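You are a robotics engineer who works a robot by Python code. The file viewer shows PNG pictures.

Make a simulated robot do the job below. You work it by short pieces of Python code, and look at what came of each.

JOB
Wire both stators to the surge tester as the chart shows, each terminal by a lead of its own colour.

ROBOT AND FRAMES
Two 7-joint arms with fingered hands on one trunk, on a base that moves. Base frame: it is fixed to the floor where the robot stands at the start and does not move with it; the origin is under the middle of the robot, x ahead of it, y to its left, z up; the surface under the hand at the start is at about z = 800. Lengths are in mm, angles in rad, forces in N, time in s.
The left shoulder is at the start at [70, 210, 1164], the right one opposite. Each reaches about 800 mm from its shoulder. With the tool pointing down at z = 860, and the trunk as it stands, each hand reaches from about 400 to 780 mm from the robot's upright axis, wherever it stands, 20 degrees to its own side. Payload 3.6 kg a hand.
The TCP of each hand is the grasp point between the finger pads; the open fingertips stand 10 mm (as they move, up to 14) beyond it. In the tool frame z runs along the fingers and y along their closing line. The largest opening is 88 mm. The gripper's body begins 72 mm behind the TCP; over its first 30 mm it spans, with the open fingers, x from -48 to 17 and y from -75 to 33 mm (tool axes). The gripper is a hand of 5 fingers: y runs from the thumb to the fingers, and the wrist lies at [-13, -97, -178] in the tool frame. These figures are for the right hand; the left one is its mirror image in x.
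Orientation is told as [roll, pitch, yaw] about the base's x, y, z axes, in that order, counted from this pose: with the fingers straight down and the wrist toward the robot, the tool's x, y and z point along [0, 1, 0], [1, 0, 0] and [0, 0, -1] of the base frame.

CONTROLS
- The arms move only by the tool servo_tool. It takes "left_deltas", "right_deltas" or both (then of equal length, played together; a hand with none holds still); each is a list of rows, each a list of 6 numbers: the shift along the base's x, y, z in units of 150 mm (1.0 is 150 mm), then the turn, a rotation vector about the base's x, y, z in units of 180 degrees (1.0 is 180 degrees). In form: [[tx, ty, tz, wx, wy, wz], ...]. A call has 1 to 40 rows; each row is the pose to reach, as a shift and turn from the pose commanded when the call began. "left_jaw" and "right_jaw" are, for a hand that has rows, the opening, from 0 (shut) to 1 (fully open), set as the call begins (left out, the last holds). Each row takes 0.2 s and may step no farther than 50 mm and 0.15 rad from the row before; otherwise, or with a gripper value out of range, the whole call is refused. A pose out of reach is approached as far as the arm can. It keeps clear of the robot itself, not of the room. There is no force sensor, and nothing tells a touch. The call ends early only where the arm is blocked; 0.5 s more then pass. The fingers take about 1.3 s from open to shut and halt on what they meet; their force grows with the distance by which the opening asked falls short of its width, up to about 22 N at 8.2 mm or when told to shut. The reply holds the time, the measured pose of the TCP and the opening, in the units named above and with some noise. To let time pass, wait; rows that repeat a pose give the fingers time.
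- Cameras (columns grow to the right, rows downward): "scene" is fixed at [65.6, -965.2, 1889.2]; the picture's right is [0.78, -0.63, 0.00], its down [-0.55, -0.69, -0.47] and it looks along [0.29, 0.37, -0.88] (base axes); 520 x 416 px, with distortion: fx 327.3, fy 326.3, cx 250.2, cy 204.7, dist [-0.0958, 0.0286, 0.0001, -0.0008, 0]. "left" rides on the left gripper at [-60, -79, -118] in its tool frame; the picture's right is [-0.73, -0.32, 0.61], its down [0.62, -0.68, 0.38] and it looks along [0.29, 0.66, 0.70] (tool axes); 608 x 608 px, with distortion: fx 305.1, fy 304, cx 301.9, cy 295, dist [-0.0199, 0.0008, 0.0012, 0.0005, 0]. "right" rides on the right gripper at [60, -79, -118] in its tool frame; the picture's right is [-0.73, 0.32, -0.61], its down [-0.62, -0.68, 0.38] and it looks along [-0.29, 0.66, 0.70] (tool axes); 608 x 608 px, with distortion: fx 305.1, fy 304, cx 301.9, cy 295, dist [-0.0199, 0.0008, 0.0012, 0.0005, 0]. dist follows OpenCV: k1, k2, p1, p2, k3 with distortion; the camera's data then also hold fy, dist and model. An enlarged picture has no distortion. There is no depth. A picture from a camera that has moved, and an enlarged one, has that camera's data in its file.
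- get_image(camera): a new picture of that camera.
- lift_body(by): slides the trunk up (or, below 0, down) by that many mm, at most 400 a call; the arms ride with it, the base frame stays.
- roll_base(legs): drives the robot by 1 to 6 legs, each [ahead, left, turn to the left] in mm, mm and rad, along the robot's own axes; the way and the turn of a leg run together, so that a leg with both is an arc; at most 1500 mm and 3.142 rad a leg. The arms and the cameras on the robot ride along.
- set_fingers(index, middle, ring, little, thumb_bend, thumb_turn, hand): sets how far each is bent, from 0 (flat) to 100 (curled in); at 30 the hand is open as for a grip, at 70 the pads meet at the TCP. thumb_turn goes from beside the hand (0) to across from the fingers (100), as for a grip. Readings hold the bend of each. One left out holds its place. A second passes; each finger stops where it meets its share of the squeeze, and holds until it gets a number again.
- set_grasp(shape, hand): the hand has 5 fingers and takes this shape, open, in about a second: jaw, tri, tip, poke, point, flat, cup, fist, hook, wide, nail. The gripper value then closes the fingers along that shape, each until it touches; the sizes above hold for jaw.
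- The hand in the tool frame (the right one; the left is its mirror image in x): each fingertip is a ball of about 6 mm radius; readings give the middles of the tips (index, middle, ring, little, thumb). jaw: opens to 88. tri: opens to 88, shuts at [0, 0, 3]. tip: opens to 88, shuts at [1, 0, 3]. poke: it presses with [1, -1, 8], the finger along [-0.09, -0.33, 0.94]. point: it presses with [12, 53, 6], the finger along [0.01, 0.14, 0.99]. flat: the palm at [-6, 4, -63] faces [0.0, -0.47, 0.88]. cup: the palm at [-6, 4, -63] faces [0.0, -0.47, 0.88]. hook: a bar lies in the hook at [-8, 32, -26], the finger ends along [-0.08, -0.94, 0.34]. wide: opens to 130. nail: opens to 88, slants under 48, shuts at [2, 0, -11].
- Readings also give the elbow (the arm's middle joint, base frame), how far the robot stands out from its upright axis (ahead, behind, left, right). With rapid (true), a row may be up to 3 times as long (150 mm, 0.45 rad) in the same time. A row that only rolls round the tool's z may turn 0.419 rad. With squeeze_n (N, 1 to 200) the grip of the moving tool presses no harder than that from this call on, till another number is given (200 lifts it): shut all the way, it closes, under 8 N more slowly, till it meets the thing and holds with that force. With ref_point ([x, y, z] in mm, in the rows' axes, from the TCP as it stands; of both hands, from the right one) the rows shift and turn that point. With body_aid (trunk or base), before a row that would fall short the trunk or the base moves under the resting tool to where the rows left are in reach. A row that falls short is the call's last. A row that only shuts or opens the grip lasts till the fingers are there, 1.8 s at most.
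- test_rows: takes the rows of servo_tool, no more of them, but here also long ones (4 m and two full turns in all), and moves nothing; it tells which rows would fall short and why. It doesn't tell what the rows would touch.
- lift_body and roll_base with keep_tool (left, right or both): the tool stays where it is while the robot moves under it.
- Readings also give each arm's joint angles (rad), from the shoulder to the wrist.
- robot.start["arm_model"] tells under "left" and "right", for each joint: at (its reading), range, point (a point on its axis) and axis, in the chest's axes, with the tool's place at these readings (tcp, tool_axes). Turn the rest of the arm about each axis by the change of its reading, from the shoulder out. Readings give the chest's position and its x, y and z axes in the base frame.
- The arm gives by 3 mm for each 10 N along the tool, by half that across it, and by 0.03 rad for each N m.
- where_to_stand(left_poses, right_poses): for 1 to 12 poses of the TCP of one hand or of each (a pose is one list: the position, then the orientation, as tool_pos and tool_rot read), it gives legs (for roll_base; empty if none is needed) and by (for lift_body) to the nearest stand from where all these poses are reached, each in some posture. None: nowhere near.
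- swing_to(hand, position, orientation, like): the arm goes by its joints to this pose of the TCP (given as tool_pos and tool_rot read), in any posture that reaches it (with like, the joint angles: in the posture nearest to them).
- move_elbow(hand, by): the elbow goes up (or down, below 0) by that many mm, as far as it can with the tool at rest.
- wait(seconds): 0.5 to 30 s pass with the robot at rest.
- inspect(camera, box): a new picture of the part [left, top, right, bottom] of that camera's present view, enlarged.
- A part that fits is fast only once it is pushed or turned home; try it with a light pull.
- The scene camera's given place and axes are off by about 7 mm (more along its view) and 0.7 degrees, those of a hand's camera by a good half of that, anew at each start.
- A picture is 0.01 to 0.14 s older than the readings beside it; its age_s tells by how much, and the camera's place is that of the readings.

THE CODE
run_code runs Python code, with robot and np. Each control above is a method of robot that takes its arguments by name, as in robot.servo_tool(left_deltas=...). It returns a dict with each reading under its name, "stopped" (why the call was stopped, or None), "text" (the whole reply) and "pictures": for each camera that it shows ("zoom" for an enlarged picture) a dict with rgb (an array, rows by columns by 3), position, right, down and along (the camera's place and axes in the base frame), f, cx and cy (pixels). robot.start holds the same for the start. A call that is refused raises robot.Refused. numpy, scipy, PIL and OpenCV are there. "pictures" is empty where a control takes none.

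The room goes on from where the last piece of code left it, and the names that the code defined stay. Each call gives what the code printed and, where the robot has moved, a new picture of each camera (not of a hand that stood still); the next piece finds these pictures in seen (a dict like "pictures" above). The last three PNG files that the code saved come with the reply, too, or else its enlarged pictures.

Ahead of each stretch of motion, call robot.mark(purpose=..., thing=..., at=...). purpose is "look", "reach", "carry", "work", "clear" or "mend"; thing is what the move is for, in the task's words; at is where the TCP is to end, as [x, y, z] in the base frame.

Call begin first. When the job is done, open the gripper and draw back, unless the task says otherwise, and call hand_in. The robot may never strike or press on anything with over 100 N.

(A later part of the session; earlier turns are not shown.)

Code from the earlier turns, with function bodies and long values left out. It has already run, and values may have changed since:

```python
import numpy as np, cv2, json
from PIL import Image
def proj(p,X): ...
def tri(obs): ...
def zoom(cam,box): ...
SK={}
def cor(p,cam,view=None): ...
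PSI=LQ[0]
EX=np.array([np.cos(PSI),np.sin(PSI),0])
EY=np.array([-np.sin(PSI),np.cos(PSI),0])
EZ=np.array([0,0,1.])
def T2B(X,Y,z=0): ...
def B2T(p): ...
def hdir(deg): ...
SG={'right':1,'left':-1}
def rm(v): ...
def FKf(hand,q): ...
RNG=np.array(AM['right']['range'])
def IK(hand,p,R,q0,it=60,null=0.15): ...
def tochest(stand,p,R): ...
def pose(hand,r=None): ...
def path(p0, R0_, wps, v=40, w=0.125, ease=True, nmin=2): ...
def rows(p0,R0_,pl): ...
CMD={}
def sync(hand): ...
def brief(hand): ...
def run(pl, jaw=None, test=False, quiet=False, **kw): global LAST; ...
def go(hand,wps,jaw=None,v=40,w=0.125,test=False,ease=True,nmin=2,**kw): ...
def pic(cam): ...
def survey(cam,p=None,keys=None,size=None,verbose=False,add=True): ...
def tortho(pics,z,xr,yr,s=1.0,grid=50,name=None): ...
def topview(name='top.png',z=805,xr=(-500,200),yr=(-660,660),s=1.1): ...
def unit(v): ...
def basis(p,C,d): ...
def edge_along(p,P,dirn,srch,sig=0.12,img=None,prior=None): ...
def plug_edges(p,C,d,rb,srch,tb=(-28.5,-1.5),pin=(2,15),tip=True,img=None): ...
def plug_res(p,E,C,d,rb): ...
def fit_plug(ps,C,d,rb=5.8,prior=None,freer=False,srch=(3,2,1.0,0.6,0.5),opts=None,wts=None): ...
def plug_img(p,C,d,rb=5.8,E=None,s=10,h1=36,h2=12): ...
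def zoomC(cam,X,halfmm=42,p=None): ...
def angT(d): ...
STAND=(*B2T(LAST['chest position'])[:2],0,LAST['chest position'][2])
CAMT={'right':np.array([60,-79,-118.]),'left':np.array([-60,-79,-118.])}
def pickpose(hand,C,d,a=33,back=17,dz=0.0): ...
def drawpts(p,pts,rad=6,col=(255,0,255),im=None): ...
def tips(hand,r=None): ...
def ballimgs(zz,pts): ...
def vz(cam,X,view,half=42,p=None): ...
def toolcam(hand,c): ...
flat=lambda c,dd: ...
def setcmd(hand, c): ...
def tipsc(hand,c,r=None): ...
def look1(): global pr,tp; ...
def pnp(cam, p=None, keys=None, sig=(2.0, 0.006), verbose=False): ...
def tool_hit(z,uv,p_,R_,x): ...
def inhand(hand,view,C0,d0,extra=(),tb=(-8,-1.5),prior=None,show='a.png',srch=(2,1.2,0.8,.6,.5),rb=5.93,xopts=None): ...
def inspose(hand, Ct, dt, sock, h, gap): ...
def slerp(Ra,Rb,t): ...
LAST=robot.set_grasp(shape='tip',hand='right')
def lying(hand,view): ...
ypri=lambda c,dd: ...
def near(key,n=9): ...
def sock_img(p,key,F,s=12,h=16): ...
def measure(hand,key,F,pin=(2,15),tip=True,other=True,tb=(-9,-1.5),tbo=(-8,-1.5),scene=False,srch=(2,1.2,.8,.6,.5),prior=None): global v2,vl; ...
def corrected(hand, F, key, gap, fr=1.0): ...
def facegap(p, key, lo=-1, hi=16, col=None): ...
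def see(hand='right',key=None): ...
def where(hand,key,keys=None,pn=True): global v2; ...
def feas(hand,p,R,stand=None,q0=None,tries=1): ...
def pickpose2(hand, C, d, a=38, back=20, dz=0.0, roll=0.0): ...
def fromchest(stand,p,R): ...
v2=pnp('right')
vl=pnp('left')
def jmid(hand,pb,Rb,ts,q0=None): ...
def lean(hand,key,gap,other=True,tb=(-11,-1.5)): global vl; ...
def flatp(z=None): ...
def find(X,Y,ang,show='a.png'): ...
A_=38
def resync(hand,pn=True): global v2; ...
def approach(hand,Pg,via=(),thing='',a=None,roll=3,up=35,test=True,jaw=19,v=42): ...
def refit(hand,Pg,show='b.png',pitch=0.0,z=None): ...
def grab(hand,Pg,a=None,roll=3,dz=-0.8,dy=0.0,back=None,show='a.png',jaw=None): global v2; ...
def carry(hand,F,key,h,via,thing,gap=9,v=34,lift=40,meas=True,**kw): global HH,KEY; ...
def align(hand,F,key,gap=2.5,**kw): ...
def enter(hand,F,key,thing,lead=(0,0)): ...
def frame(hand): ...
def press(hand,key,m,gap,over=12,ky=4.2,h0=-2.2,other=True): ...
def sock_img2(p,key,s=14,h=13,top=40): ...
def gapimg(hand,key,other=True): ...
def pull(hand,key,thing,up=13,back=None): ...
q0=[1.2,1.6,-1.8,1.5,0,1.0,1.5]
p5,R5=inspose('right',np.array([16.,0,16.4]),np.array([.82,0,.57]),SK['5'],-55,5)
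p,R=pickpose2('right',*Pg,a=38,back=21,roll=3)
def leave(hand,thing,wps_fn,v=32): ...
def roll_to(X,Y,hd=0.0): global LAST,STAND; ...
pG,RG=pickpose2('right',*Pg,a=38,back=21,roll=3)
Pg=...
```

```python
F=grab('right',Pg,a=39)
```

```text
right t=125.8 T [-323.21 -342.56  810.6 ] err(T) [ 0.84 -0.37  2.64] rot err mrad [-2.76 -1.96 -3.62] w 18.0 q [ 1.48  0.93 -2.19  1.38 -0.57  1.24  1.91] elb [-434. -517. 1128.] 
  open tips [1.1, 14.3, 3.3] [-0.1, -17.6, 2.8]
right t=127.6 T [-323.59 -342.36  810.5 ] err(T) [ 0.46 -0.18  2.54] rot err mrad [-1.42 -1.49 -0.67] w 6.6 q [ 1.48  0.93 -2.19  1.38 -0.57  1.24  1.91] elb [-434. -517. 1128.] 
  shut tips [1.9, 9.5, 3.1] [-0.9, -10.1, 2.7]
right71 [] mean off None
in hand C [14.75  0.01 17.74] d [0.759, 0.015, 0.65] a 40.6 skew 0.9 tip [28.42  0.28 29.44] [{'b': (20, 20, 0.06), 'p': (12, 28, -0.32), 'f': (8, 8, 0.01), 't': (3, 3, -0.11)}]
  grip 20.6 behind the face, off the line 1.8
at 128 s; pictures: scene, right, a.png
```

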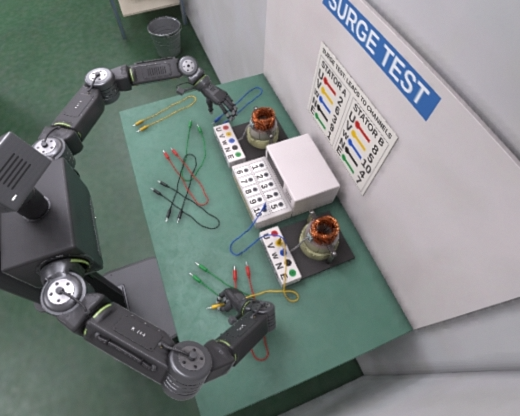

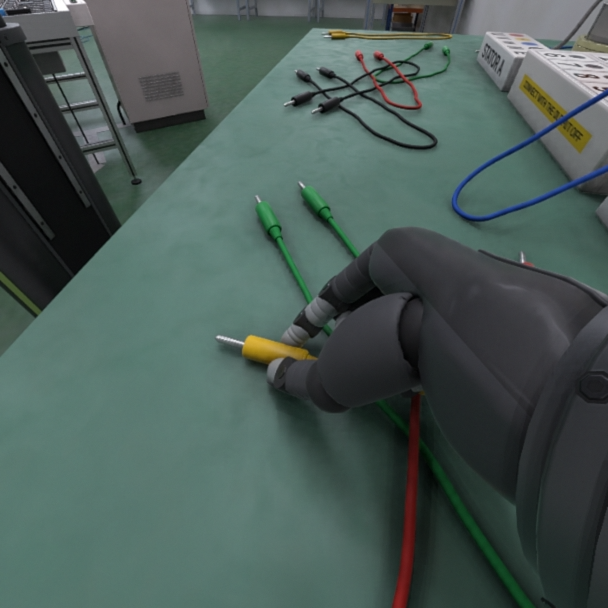

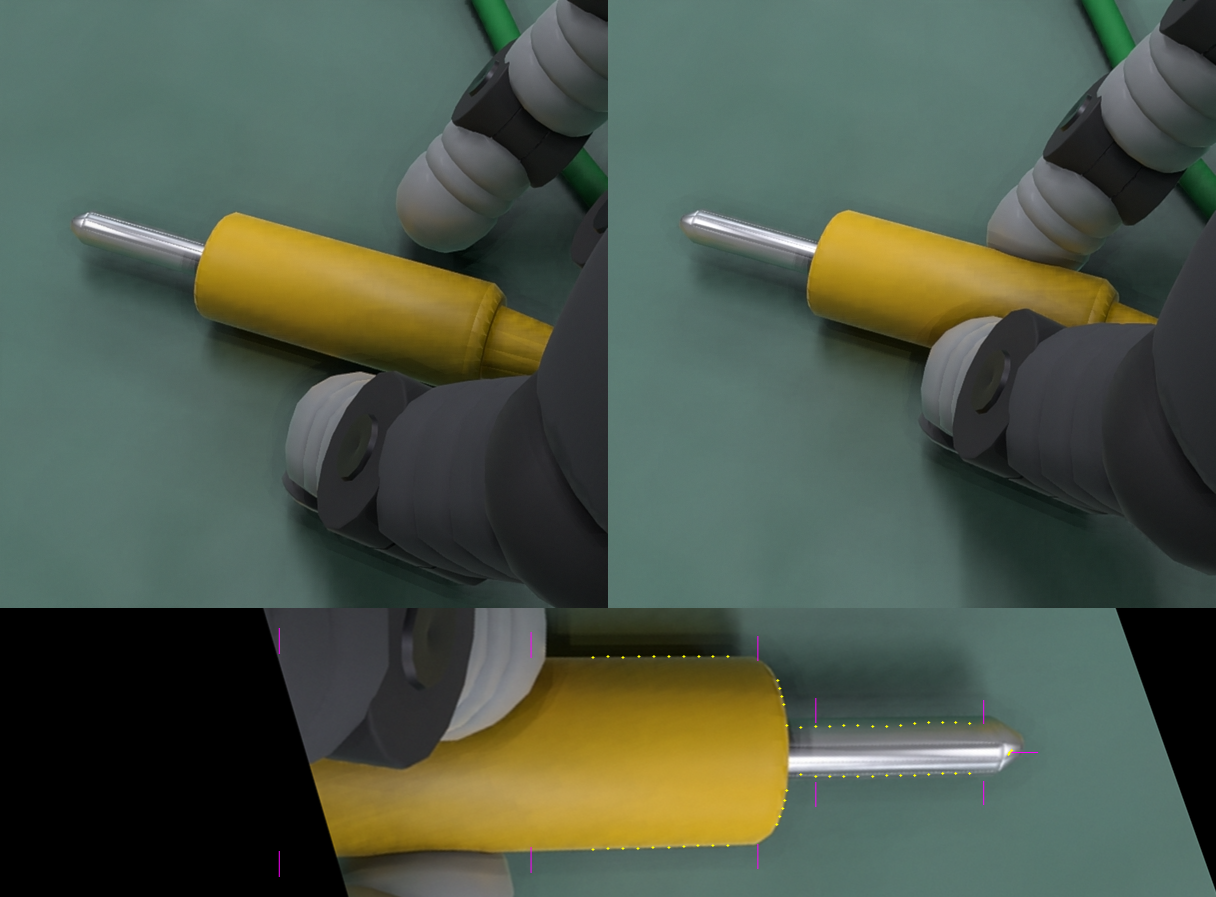

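```python
G=carry('right',F,'5',-58,[(T2B(-260,-290,960),0.35),(T2B(-170,-140,1010),0.8),((-62,48,55),1.0),((-14,20,10),1.0)],'yellow lead plug to channel 5',v=40,scene=True)
if G: F=G
z=zoom('scene',[205,160,335,290]); Image.fromarray(z['rgb']).resize((1040,832),Image.LANCZOS).save('b.png')
```

```text
20 rows: right hand would fall short: row 9, 10, 11, 12, 13, 14, 15, 16, 17, 18, 19, 20 (row 9: joint 3, 7 at its end (1 is at the shoulder); short by 11.0 mm and 0.052 rad; another posture of the arm reaches the last pose; with body_aid the robot looks for a place from which the rows are in reach)
right fingertips at the last pose, as now bent (base frame): [[518.0, -609.0, 907.0], [499.0, -579.0, 947.0], [497.0, -585.0, 961.0], [498.0, -587.0, 972.0], [499.0, -614.0, 908.0]]
at 128 s; pictures: scene, b.png
```

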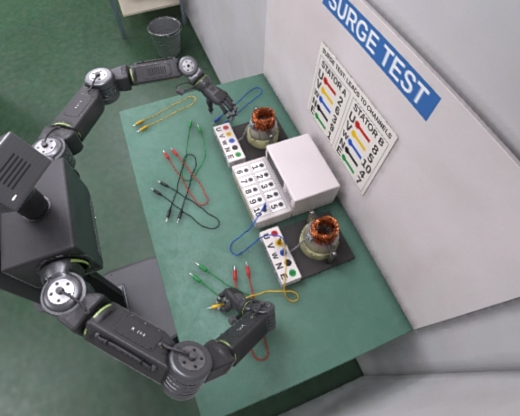

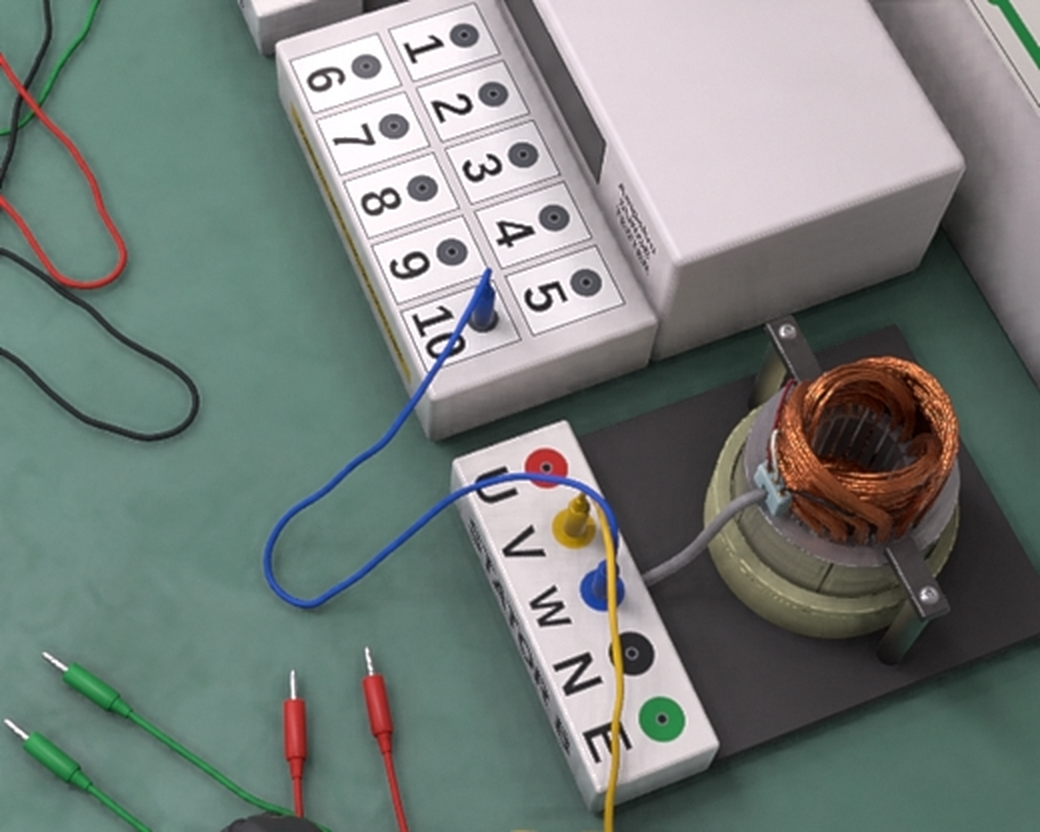

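```python
def blend(hand,pts,pb,Rb,q0,ts=None,verbose=True,qa=None):
    # orientations for the given TCP places, with the wrist joints blended from now to the goal
    qa=np.array(LAST[hand+'_joint angles']) if qa is None else qa; qb,err,m,P=feas(hand,pb,Rb,q0=q0)
    if verbose: print('goal q',qb,round(err,1),round(m,2))
    out=[]; W=np.array([1,1,1,1,.05,.05,.05])
    for p,t in pts:
        ql=qa+(qb-qa)*t; q=ql.copy(); pc,_=tochest(STAND,p,np.eye(3))
        for k in range(25):
            pp,RR,P,A=FKf(hand,q); J=np.cross(A,pp-P).T/300*W; dq=W*(J.T@np.linalg.solve(J@J.T+1e-4*np.eye(3),(pc-pp)/300))
            q=np.clip(q+dq*min(1,0.3/(np.abs(dq).max()+1e-9)),RNG[:,0]+.05,RNG[:,1]-.05)
        R=fromchest(STAND,*FKf(hand,q)[:2])[1]; out.append((p,R))
        if verbose: print('  ',B2T(p).round(),q,'z',np.array([R[:,2]@EX,R[:,2]@EY,R[2,2]]),'cam z',round((p+R@CAMT[hand])[2]))
    return out
pH,RH=inspose('right',F['Ct'],F['dt'],SK['5'],-58,9)
via=blend('right',[(T2B(-290,-315,910),0.15),(T2B(-250,-275,965),0.35),(T2B(-200,-205,1000),0.55),(T2B(-140,-115,1000),0.78)],pH,RH,[1.2,0.2,-1.5,1.1,0.1,-1.1,0.3])
G=carry('right',F,'5',-58,via+[((-62,48,55),1.0),((-14,20,10),1.0)],'yellow lead plug to channel 5',v=40,scene=True)
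if G:
    F=G
    z=zoom('scene',[205,160,335,290]); Image.fromarray(z['rgb']).resize((1040,832),Image.LANCZOS).save('b.png')
```

```text
goal q [ 1.38 -0.01 -1.72  0.95  0.45 -1.15  0.48] 0.0 0.27
   [-290. -315.  910.] [ 1.7   1.29 -2.16  1.78 -0.42  0.88  1.69] z [-0.15  0.39 -0.91] cam z 1005
   [-250. -275.  965.] [ 1.7   1.41 -2.08  2.05 -0.21  0.41  1.41] z [ 0.29  0.47 -0.83] cam z 1015
   [-200. -205. 1000.] [ 1.66  1.21 -1.96  2.16 -0.01 -0.07  1.12] z [ 0.54  0.35 -0.77] cam z 1028
   [-140. -115. 1000.] [ 1.6   0.78 -1.83  2.05  0.22 -0.62  0.79] z [ 0.68  0.06 -0.73] cam z 1022
25 rows: every row is in reach
right t=133.4 T [  1.46 -91.69 910.5 ] err(T) [ 1.81  0.43 -0.15] rot err mrad [-2.19 -1.46 -5.49] w 0.0 q [ 1.42 -0.01 -1.8   0.95  0.5  -1.14  0.52] elb [-331. -254. 1114.] 
  tips [1.6, 2.7, 2.9] [-1.3, -4.4, 2.1]
right72 ['4', '10', '9', '3', '8', '2', 'BU'] mean off [-0.08  1.78  0.  ]
  pnp shift T [ 0.47 -1.68  0.02] rot [ 0.63 -0.71 -0.67] res 0.01
left73 ['4', '9', '8', '10', 'BU', '3', 'AU', 'AE', '1'] mean off [-0.34  0.8   0.  ]
  pnp shift T [-0.01 -0.56  0.5 ] rot [ 0.79 -0.66  0.6 ] res 0.06
in hand [12.92 -0.73 19.26] a 43.8 skew 3.0 [{'b': (9, 12, 0.0), 'p': (1, 5, -0.01), 'f': (3, 4, 0.16), 't': (3, 3, -0.02)}, {'p': (1, 2, 0.27), 't': (0, 3, -1.04)}, {'b': (8, 11, -0.06), 'p': (9, 9, 0.03), 'f': (1, 1, -0.02)}]
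TIP-SOCKET X 1.45 Y -3.98 z 7.44 | lean X 3.5 Y -1.7 deg | face gap 25.39
at 133 s; pictures: scene, right, a.png, b.png
```

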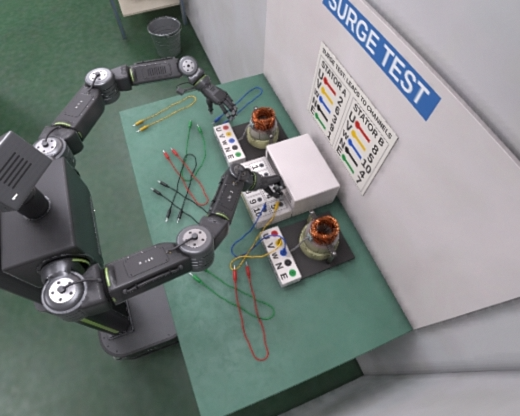

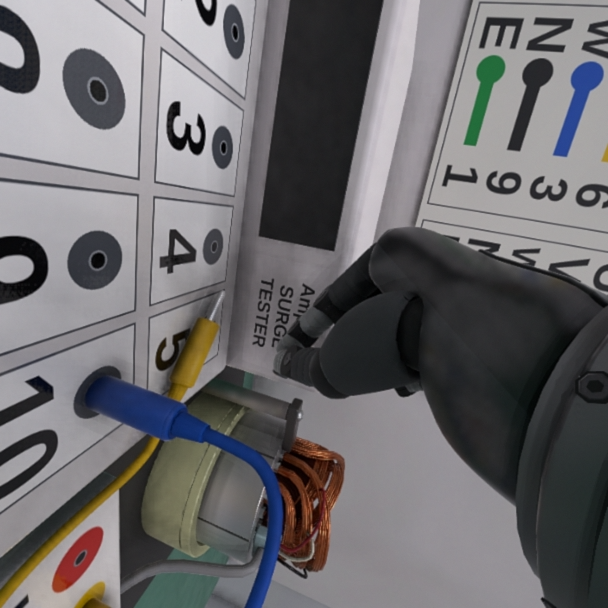

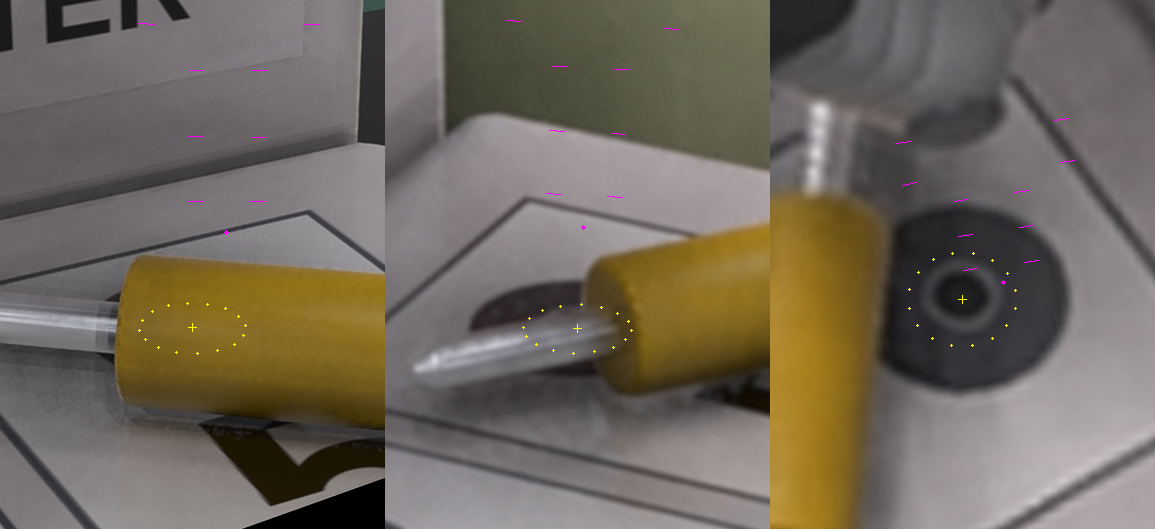

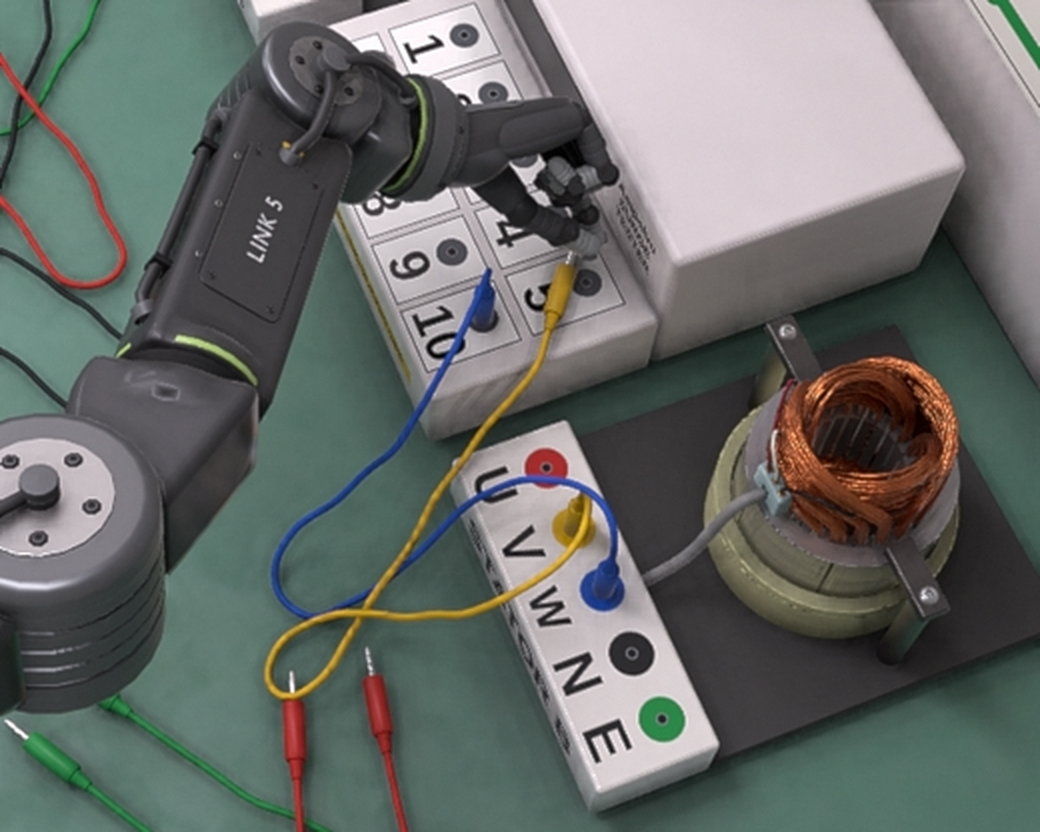

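```python
zs=zoomC('scene',SK['5']); zr=vz('right',T2B(-15,-92,867),v2,45); zl=vz('left',T2B(-15,-92,867),vl,45)
o=tortho(zs,867,(-90,50),(-160,-20),5,grid=10); Image.fromarray(np.hstack([o,cv2.resize(zr['rgb'],(700,700))])).save('a.png')
G=fit_plug([zs,zr,zl],T2B(-5,-80,867),hdir(58),rb=5.9,srch=(5,4,3,2,1.2,.8,.6)); print(B2T(G['C']),angT(G['d']),np.degrees(np.arcsin(G['d'][2])),G['info'])
Image.fromarray(np.vstack([plug_img(p,G['C'],G['d'],5.9,E) for p,E in zip([zs,zr,zl],G['E'])])).save('b.png')
```

```text
[  2.94 -74.73 865.09] 50.64099136484984 -4.150794419083144 [{'b': (41, 42, -0.01), 'p': (2, 3, -0.08), 'f': (4, 4, 0.03), 't': (3, 3, -0.03)}, {'b': (32, 56, 0.04), 'p': (6, 12, 0.07), 'f': (3, 5, -0.03)}, {'b': (29, 55, -0.08), 'p': (8, 17, 0.04), 'f': (1, 3, 0.17), 't': (1, 3, 0.06)}]
at 133 s; pictures: a.png, b.png
```

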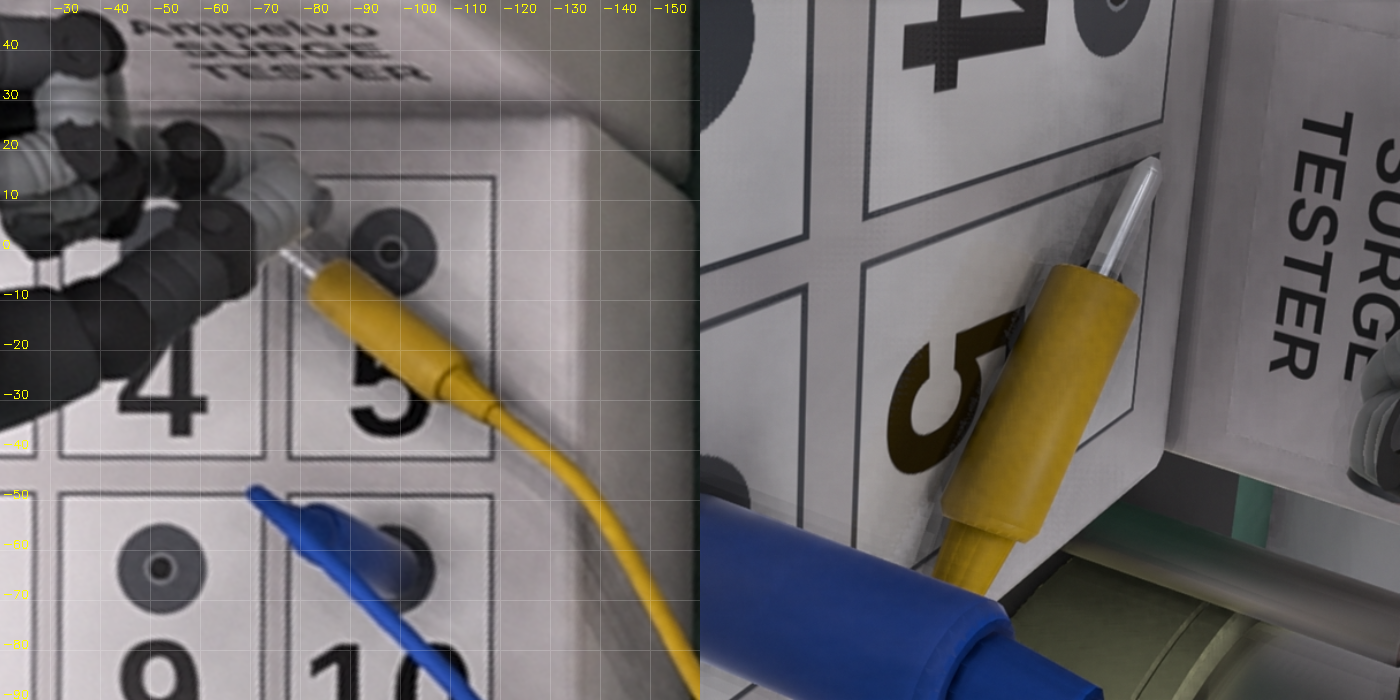

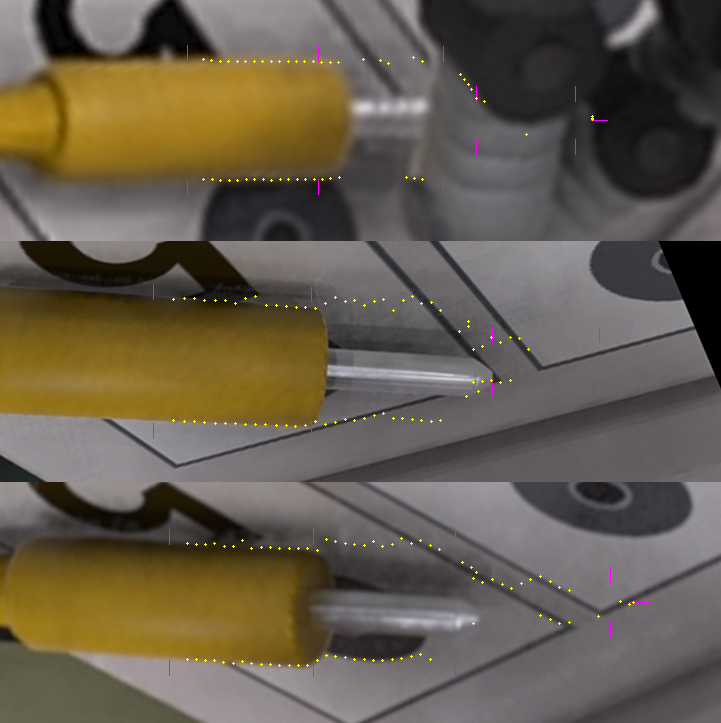

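```python
ZT=SK['5'][2]+6
G=fit_plug([zs,zr,zl],T2B(-6,-85,ZT),hdir(50.5),rb=5.9,srch=(2,1.2,.8,.6)); print(B2T(G['C']),angT(G['d']),np.degrees(np.arcsin(G['d'][2])),G['info'])
Pg0=(G['C'],G['d']); gp=G['C']-20*G['d']; dH=unit(hdir(69)+G['d'][2]*EZ*0); Pg=(gp+20*dH,dH)
setcmd('right',cor(pic('right'),'right',v2)); p0,Rr=CMD['right']
BACK=20
pG,RG=pickpose2('right',*Pg,a=36,back=20,roll=2)
wps=[(T2B(-8,-88,945),slerp(Rr,RG,0.25)),(T2B(-14,-100,950),slerp(Rr,RG,0.8)),(pG+32*EZ,RG)]
if go('right',wps+[(pG,RG)],w=0.14,test=True):
    robot.mark(purpose='mend',thing='yellow plug lying on the tester',at=pG.round().tolist())
    go('right',wps,w=0.14,jaw=20,squeeze_n=4)
    resync('right'); zr=vz('right',Pg0[0],v2,40); zs=zoomC('scene',SK['10'])
    Image.fromarray(np.hstack([drawpts(zr,[Pg0[0],Pg0[0]+18*Pg0[1]],rad=2),cv2.resize(zs['rgb'],(760,608))])).save('a.png')
```

```text
[ -6.48 -86.06 866.96] 50.364424842263276 -0.4691176498176809 [{'b': (55, 56, -0.04), 'p': (19, 19, -0.01), 'f': (7, 8, 0.1)}, {'b': (55, 56, -0.01), 'p': (27, 28, 0.06), 'f': (8, 8, 0.02), 't': (0, 3, 0.61)}, {'b': (51, 56, -0.04), 'p': (20, 28, -0.06), 'f': (4, 8, 0.15), 't': (0, 3, -0.41)}]
15 rows: every row is in reach
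right t=137.4 T [ -18.84 -101.71  901.8 ] err(T) [0.68 1.54 0.76] rot err mrad [-1.92 -3.47  0.47] w 20.5 q [ 1.1   0.38 -1.2   1.31  0.62 -0.91  1.57] elb [-367. -373. 1043.] 
right74 ['2', '3', '4', '5', '8', '9', '10', 'BU'] mean off [-0.72  0.84  0.  ]
  pnp shift T [ 0.88 -0.17  0.08] rot [-1.24  0.23 -2.4 ] res 0.03
at 137 s; pictures: scene, right, a.png
```

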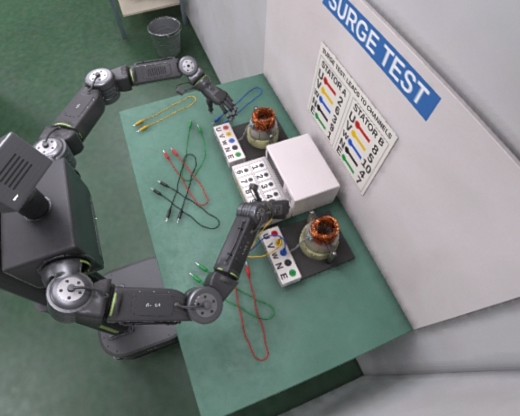

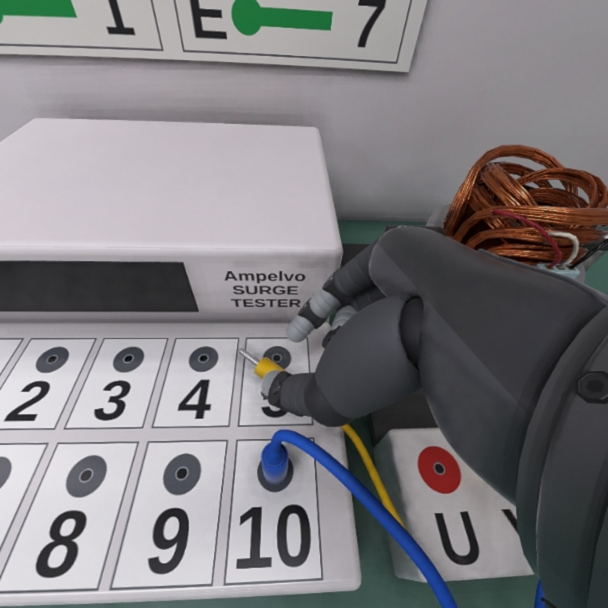

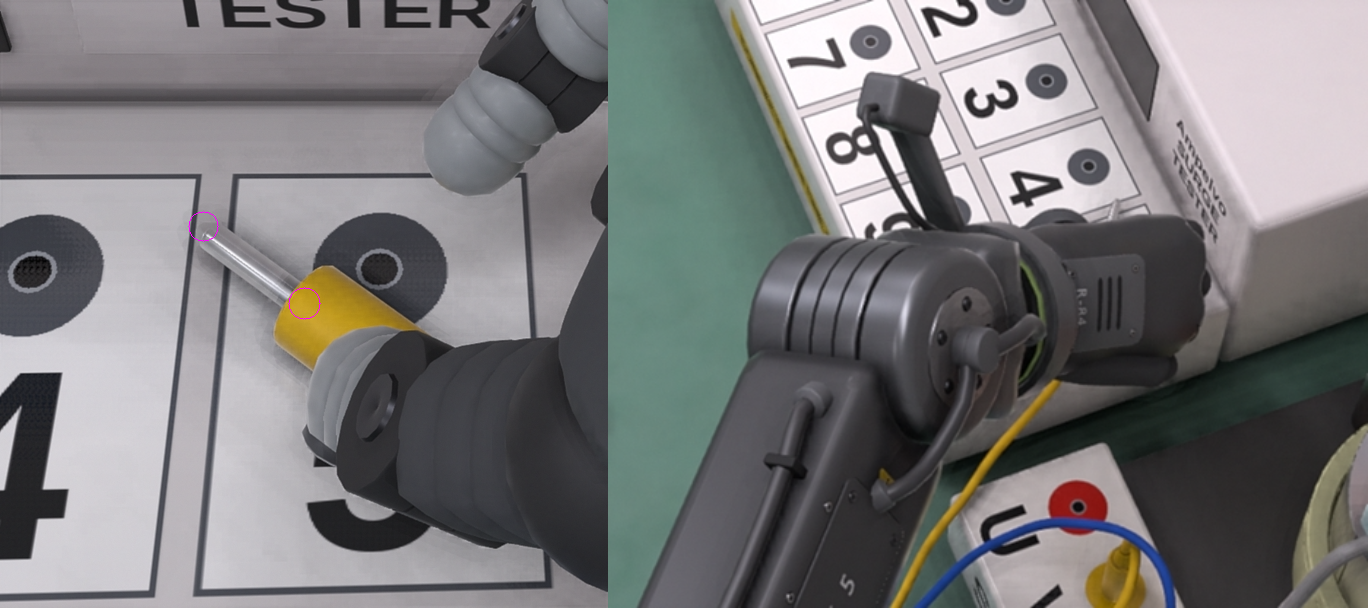

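```python
SQ=4
def grab(hand,Pg,a=None,roll=2,dz=-1.2,dy=0.0,back=None,show='a.png',jaw=None,real=None):
    global v2
    a=a or A_; back=back or BACK; real=real or Pg
    pG,RG=pickpose2(hand,*Pg,a=a,back=back,roll=roll,dz=dz); pG=pG+dy*unit(RG[:,1]*[1,1,0])
    go(hand,[(pG+12*EZ,RG),(pG,RG)],v=13,jaw=jaw); print('  open tips',LAST[hand+'_fingertips'][0],LAST[hand+'_fingertips'][4])
    box=[200,290,330,420] if hand=='right' else [274,290,404,420]
    z0=zoom(hand,box)['rgb']
    run({hand:[(pG,RG)]*2},jaw={hand:0},squeeze_n=SQ); print('  shut tips',LAST[hand+'_fingertips'][0],LAST[hand+'_fingertips'][4])
    return gripfit(hand,real,back,z0,show)
def gripfit(hand,real,back,z0=None,show='a.png'):
    global v2
    box=[200,290,330,420] if hand=='right' else [274,290,404,420]
    v2=pnp(hand); pt,Rt=toolcam(hand,cor(pic(hand),hand,v2)); d0=Rt.T@real[1]
    ft=np.array(LAST[hand+'_fingertips']); ym=0.3+0.5*((ft[0,1]+ft[4,1])/2+0.3)
    def pri(c,dd):
        g=c-back*dd; return np.array([(g[1]-ym)/0.7,(dd[1]-d0[1])/0.12,((Rt@dd)[2]-real[1][2])/0.02])
    F=inhand(hand,v2,np.array([0,0.5,4.0])+back*d0,d0,tb=(-11,-1.5),prior=pri,show=None,srch=(3.5,2.5,1.8,1.2,.8,.6,.5))
    z1=zoom(hand,box)['rgb']
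    Image.fromarray(np.vstack([np.hstack([z1 if z0 is None else z0,z1]),cv2.resize(plug_img(F['ps'][0],F['C'],F['d'],5.9,F['E'][0],s=16,h1=38,h2=9),(1216,289))])).save(show)
    g=F['Ct']; dd=F['dt']; b=np.array([0.3*SG[hand],0,3.0]); t=(g-b)@dd; off=g-t*dd-b; print('  grip %.1f behind the face, off the line %.1f'%(t,off@unit(np.array([-SG[hand]*dd[2],0,abs(dd[0])]))),'axis z',(F['C']-t*F['d'])[2].round(1))
    return F
F=grab('right',Pg,a=36,real=Pg0)
```

```text
right t=138.8 T [ -18.91 -105.41  870.  ] err(T) [ 0.62 -2.16  2.16] rot err mrad [-0.84 -6.91  1.38] w 20.9 q [ 1.06  0.37 -1.22  1.25  0.58 -0.83  1.59] elb [-371. -371. 1029.] 
  open tips [-0.2, 15.6, 2.8] [-0.3, -17.1, 1.6]
right t=139.9 T [ -18.47 -105.79  870.  ] err(T) [ 1.05 -2.55  2.16] rot err mrad [-2.09 -8.47  1.38] w 7.4 q [ 1.06  0.37 -1.22  1.25  0.58 -0.83  1.59] elb [-371. -371. 1029.] 
  shut tips [1.7, 10.1, 4.4] [-0.9, -11.0, 2.3]
right75 ['3', '4', '8', '9', '10'] mean off [-0.44  1.17  0.  ]
  pnp shift T [ 0.4  -1.24  0.95] rot [-1.07 -0.23  0.62] res 0.04
in hand C [16.97  3.54 14.88] d [0.803, 0.191, 0.564] a 35.1 skew 11.0 tip [31.42  6.98 25.04] [{'b': (20, 20, 0.0), 'p': (26, 28, 0.01), 'f': (8, 8, -0.04), 't': (3, 3, 0.02)}]
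  grip 20.8 behind the face, off the line 0.1 axis z 868.6
at 140 s; pictures: scene, right, a.png
```

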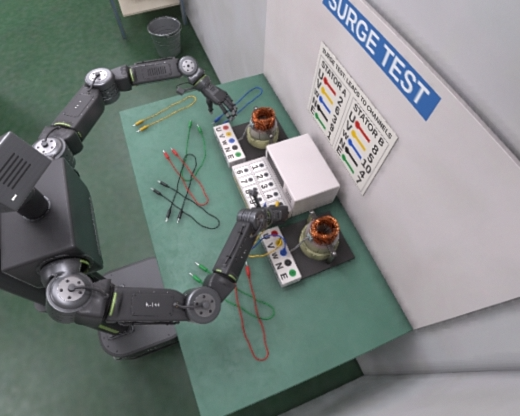

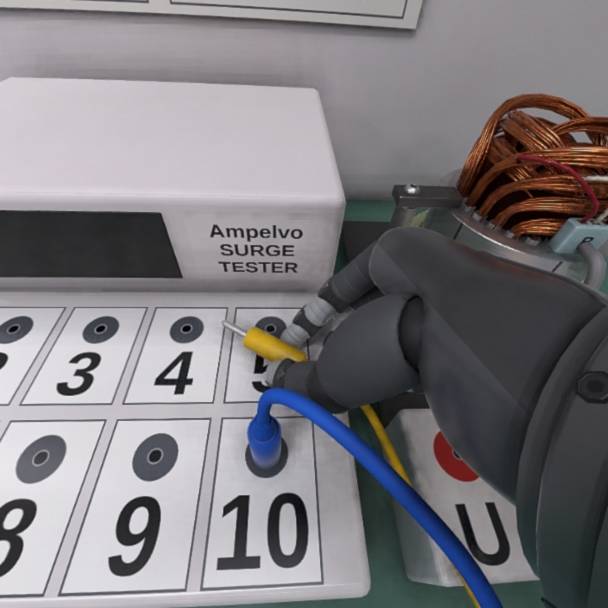

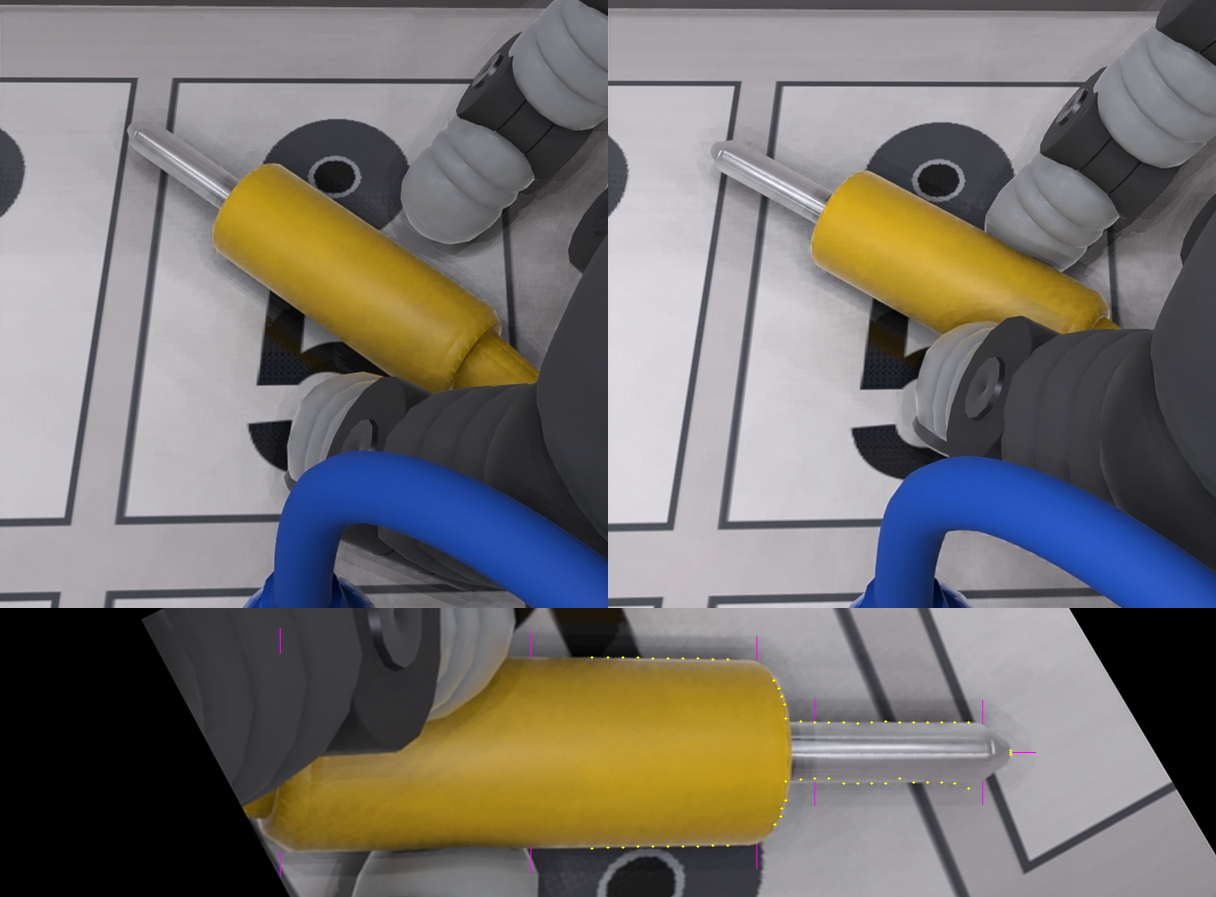

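```python
G=carry('right',F,'5',-58,[(T2B(-14,-98,945),0.3),(T2B(-6,-88,942),0.8)],'yellow lead plug to channel 5',v=34,lift=35)
if G:
    F=G
    z=zoom('scene',[225,165,315,237]); Image.fromarray(z['rgb']).resize((1040,832),Image.LANCZOS).save('b.png')
```

```text
17 rows: every row is in reach
right t=144.0 T [  0.72 -93.3  910.6 ] err(T) [-0.11 -0.2  -0.02] rot err mrad [-0.57 -3.53  2.75] w 4.2 q [ 1.39 -0.11 -1.73  0.78  0.53 -1.19  0.25] elb [-338. -224. 1108.] 
  tips [0.0, 10.0, 3.8] [1.2, -9.3, 3.0]
right76 ['5', '4', '10', '9', '3', '8', 'BU', 'BV'] mean off [0.88 0.29 0.  ]
  pnp shift T [-0.38 -0.74 -0.63] rot [-1.09 -1.15  0.15] res 0.03
left77 ['5', '4', '9', '8', '10', 'BU', '3', 'AU', 'AE', '1'] mean off [-0.33  0.87  0.  ]
  pnp shift T [ 0.07 -0.73  0.56] rot [ 0.95 -0.36  0.65] res 0.06
in hand [18.32  5.1  14.1 ] a 25.9 skew 13.5 [{'b': (16, 16, 0.03), 'p': (28, 28, 0.04), 'f': (8, 8, -0.01), 't': (2, 3, 0.16)}, {'b': (14, 14, -0.04), 'p': (24, 27, 0.04), 'f': (8, 8, 0.08), 't': (3, 3, -0.11)}]
TIP-SOCKET X -1.28 Y 3.02 z 7.85 | lean X -2.3 Y 8.9 deg | face gap 25.62
at 144 s; pictures: scene, right, a.png, b.png
```

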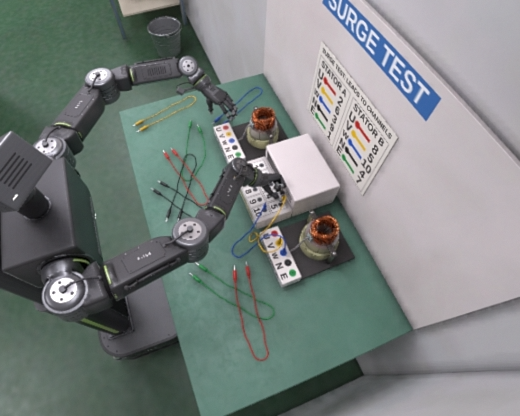

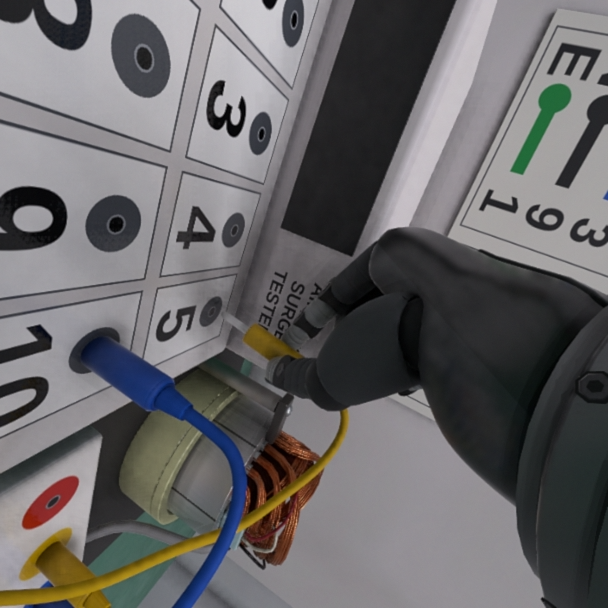

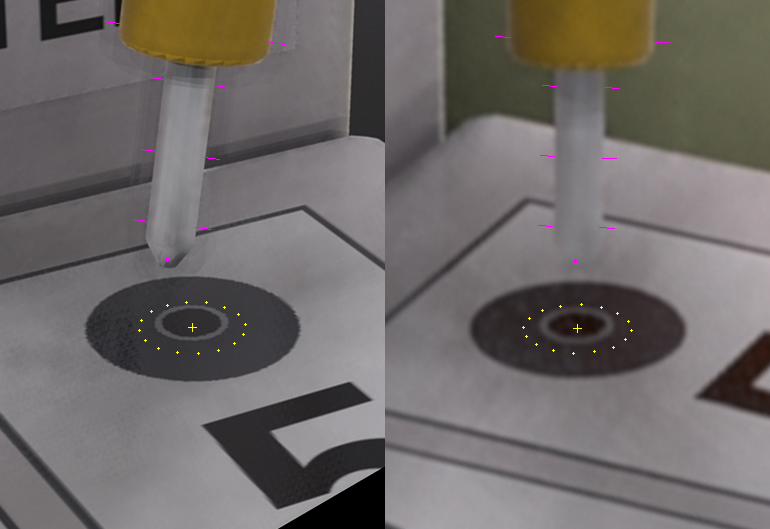

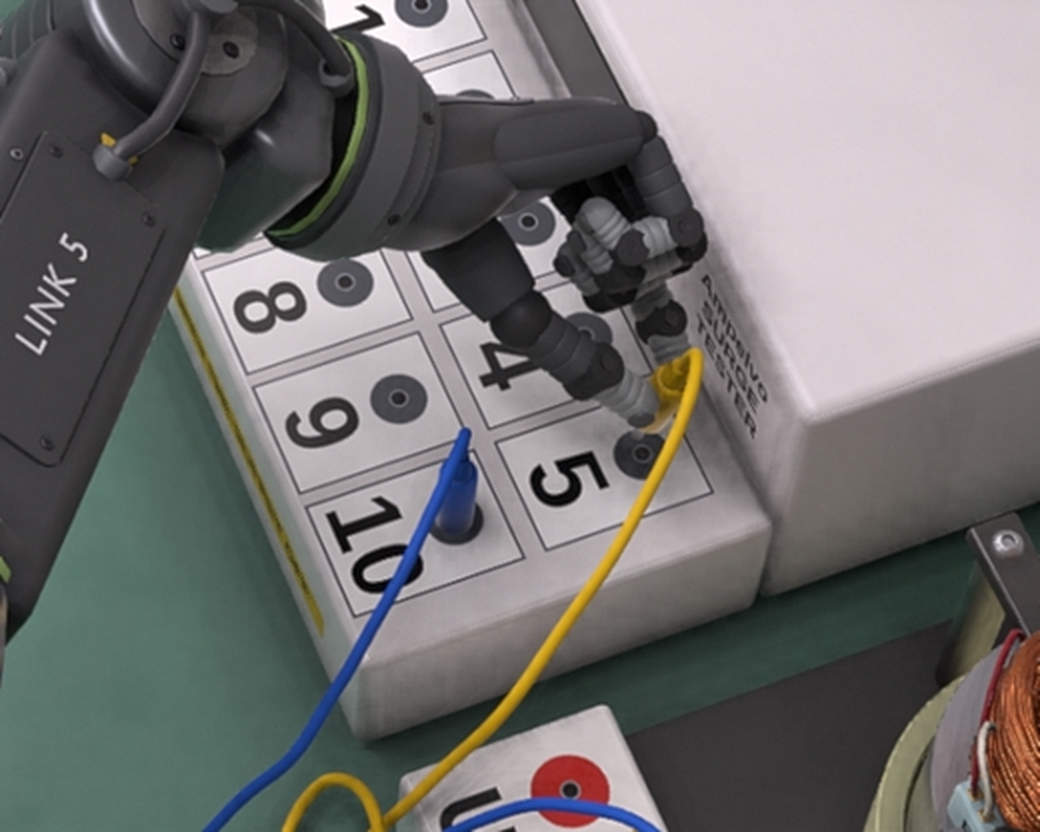

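```python
F=align('right',F,'5')
```

```text
right t=145.1 T [  2.67 -90.56 903.6 ] err(T) [ 2.26 -0.91 -1.47] rot err mrad [ 3.81 -0.03  1.42] w 4.4 q [ 1.32 -0.23 -1.72  0.58  0.39 -1.19  0.17] elb [-350. -186. 1088.] 
right78 ['5', '4', '10', '9', '3', 'BU', 'BV'] mean off [0.19 1.14 0.  ]
  pnp shift T [-0.07 -1.16  0.28] rot [1.26 0.28 0.21] res 0.04
left79 ['5', '4', '9', '8', '10', 'BU', '3', 'AU', 'AE', '1'] mean off [-0.41  0.78  0.  ]
  pnp shift T [ 0.18 -0.64  0.52] rot [ 0.83 -0.1   0.76] res 0.05
in hand [17.95  3.88 13.87] a 28.8 skew 11.5 [{'b': (13, 16, 0.04), 'p': (24, 28, 0.04), 'f': (8, 8, -0.06), 't': (3, 3, 0.01)}, {'b': (6, 9, -0.13), 'p': (12, 26, -0.18), 'f': (6, 8, 0.1), 't': (0, 3, -0.37)}]
TIP-SOCKET X 0.36 Y -1.90 z 2.54 | lean X -0.6 Y -3.2 deg | face gap 20.51
at 145 s; pictures: scene, right, a.png
```

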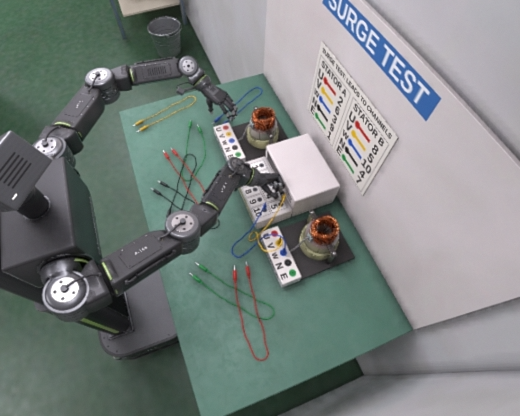

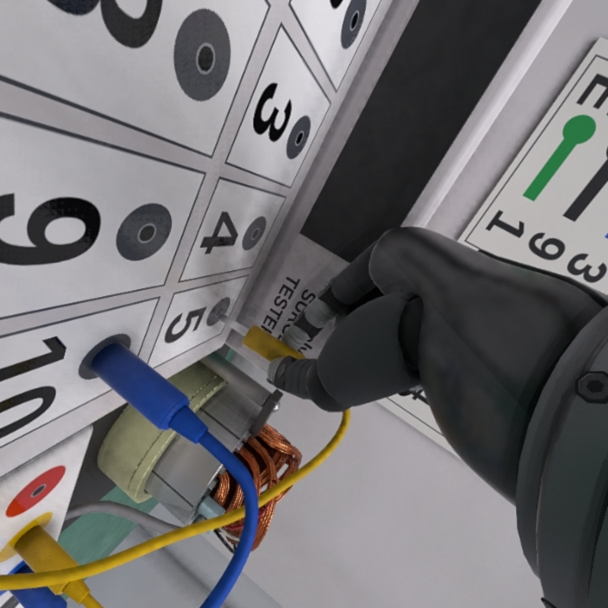

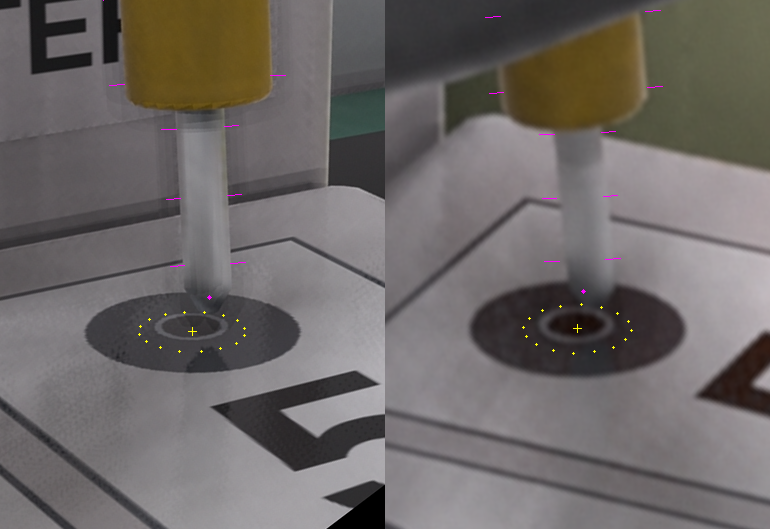

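```python
def patch_uv(p,key,xy,s=12,h=16):
    S_=SK[key]; v=unit(S_-p['position']); e1=unit(np.cross(v,EZ)); e2=np.cross(v,e1); c0=S_+6*EZ
    return proj(p,c0+(xy[0]%385-192)/s*e1+(xy[1]-264)/s*e2)
def manual(hand,key,F,tips_,faces,tb=(-9,-1.5),tbo=(-4,-1.5)):
    ps=F['ps'][:len(tips_)]
    T_,r1=tri([(p,patch_uv(p,key,xy)) for p,xy in zip(ps,tips_)]); C_,r2=tri([(p,patch_uv(p,key,xy)) for p,xy in zip(ps,faces)])
    print('tip',B2T(T_)-B2T(SK[key]),np.array(r1),'face',B2T(C_)-B2T(SK[key]),np.array(r2))
    d=unit(T_-C_); G=fit_plug(ps,T_-18*d,d,rb=5.88,opts=[dict(tb=tb,tip=False),dict(tb=tbo,tip=False)],srch=(.8,.6,.5))
    pt,Rt=F['pt'],F['Rt']; G.update(Ct=Rt.T@(G['C']-pt),dt=Rt.T@G['d'],pt=pt,Rt=Rt,ps=ps); e=G['C']+18*G['d']-SK[key]; G['e']=e
    print('TIP-SOCKET X %.2f Y %.2f z %.2f | lean X %.1f Y %.1f deg'%(e@EX,e@EY,e[2],np.degrees(G['d']@EX),np.degrees(G['d']@EY)),G['info'])
    Image.fromarray(np.hstack([sock_img(q,key,G) for q in ps])).save('a.png'); return G
G=manual('right','5',F,[(209,312),(592,307)],[(199,100),(576,105)])
```

```text
tip [-0.83 -1.15  1.71] [0.04 0.04] face [ 0.68 -1.13 19.85] [0.11 0.11]
TIP-SOCKET X -0.56 Y -1.34 z 2.35 | lean X -3.4 Y -1.4 deg [{'b': (14, 16, 0.03), 'p': (27, 28, 0.04), 'f': (8, 8, -0.04)}, {'b': (3, 6, -0.14), 'p': (18, 26, 0.02), 'f': (7, 8, 0.13)}]
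at 145 s; pictures: a.png
```

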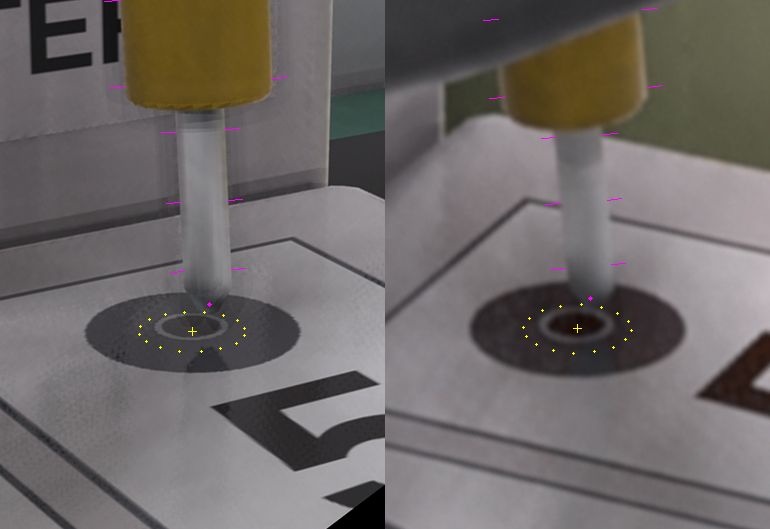

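```python
F=G
def enter(hand,F,key,thing,lead=(0,0)):
    robot.mark(purpose='work',thing=thing,at=corrected(hand,F,key,-18)[0].round().tolist())
    l=lead[0]*EX+lead[1]*EY; g0=max(1.5,min(F['e'][2],3))
    run({hand:[(p+l,R) for p,R in [corrected(hand,F,key,g) for g in (g0,-0.5,-4,-8,-11.5)]]})
    m=where(hand,key); gapimg(hand,key); return m
m=enter('right',F,'5','yellow lead plug into channel 5',lead=(0.4,-0.2))
```

```text
right t=146.7 T [  0.14 -91.17 891.2 ] err(T) [ 1.15 -1.62 -0.07] rot err mrad [-4.68  0.66  2.68] w 5.0 q [ 1.28 -0.21 -1.7   0.64  0.27 -1.2   0.26] elb [-352. -193. 1076.] 
right80 ['10', '9', '3', '8', 'BU', 'BV'] mean off [ 1.69 -0.1   0.  ]
  pnp shift T [-0.18 -1.8  -0.85] rot [0.07 0.02 1.1 ] res 0.03
pinch rel socket h -2.5 y -1.1 z 28.3 gap [7.2  7.4  7.55 3.45 3.3  3.1 ] [0.0, 10.0, 3.8] [-1.0, -9.1, 2.2]
left81 ['5', '4', '9', '8', '10', 'BU', '3', 'AU', 'AV', 'AE', '1', '6'] mean off [-0.33  0.67  0.  ]
  pnp shift T [ 0.02 -0.57  0.5 ] rot [ 0.91 -0.4   0.71] res 0.11
at 147 s; pictures: scene, right, a.png
```

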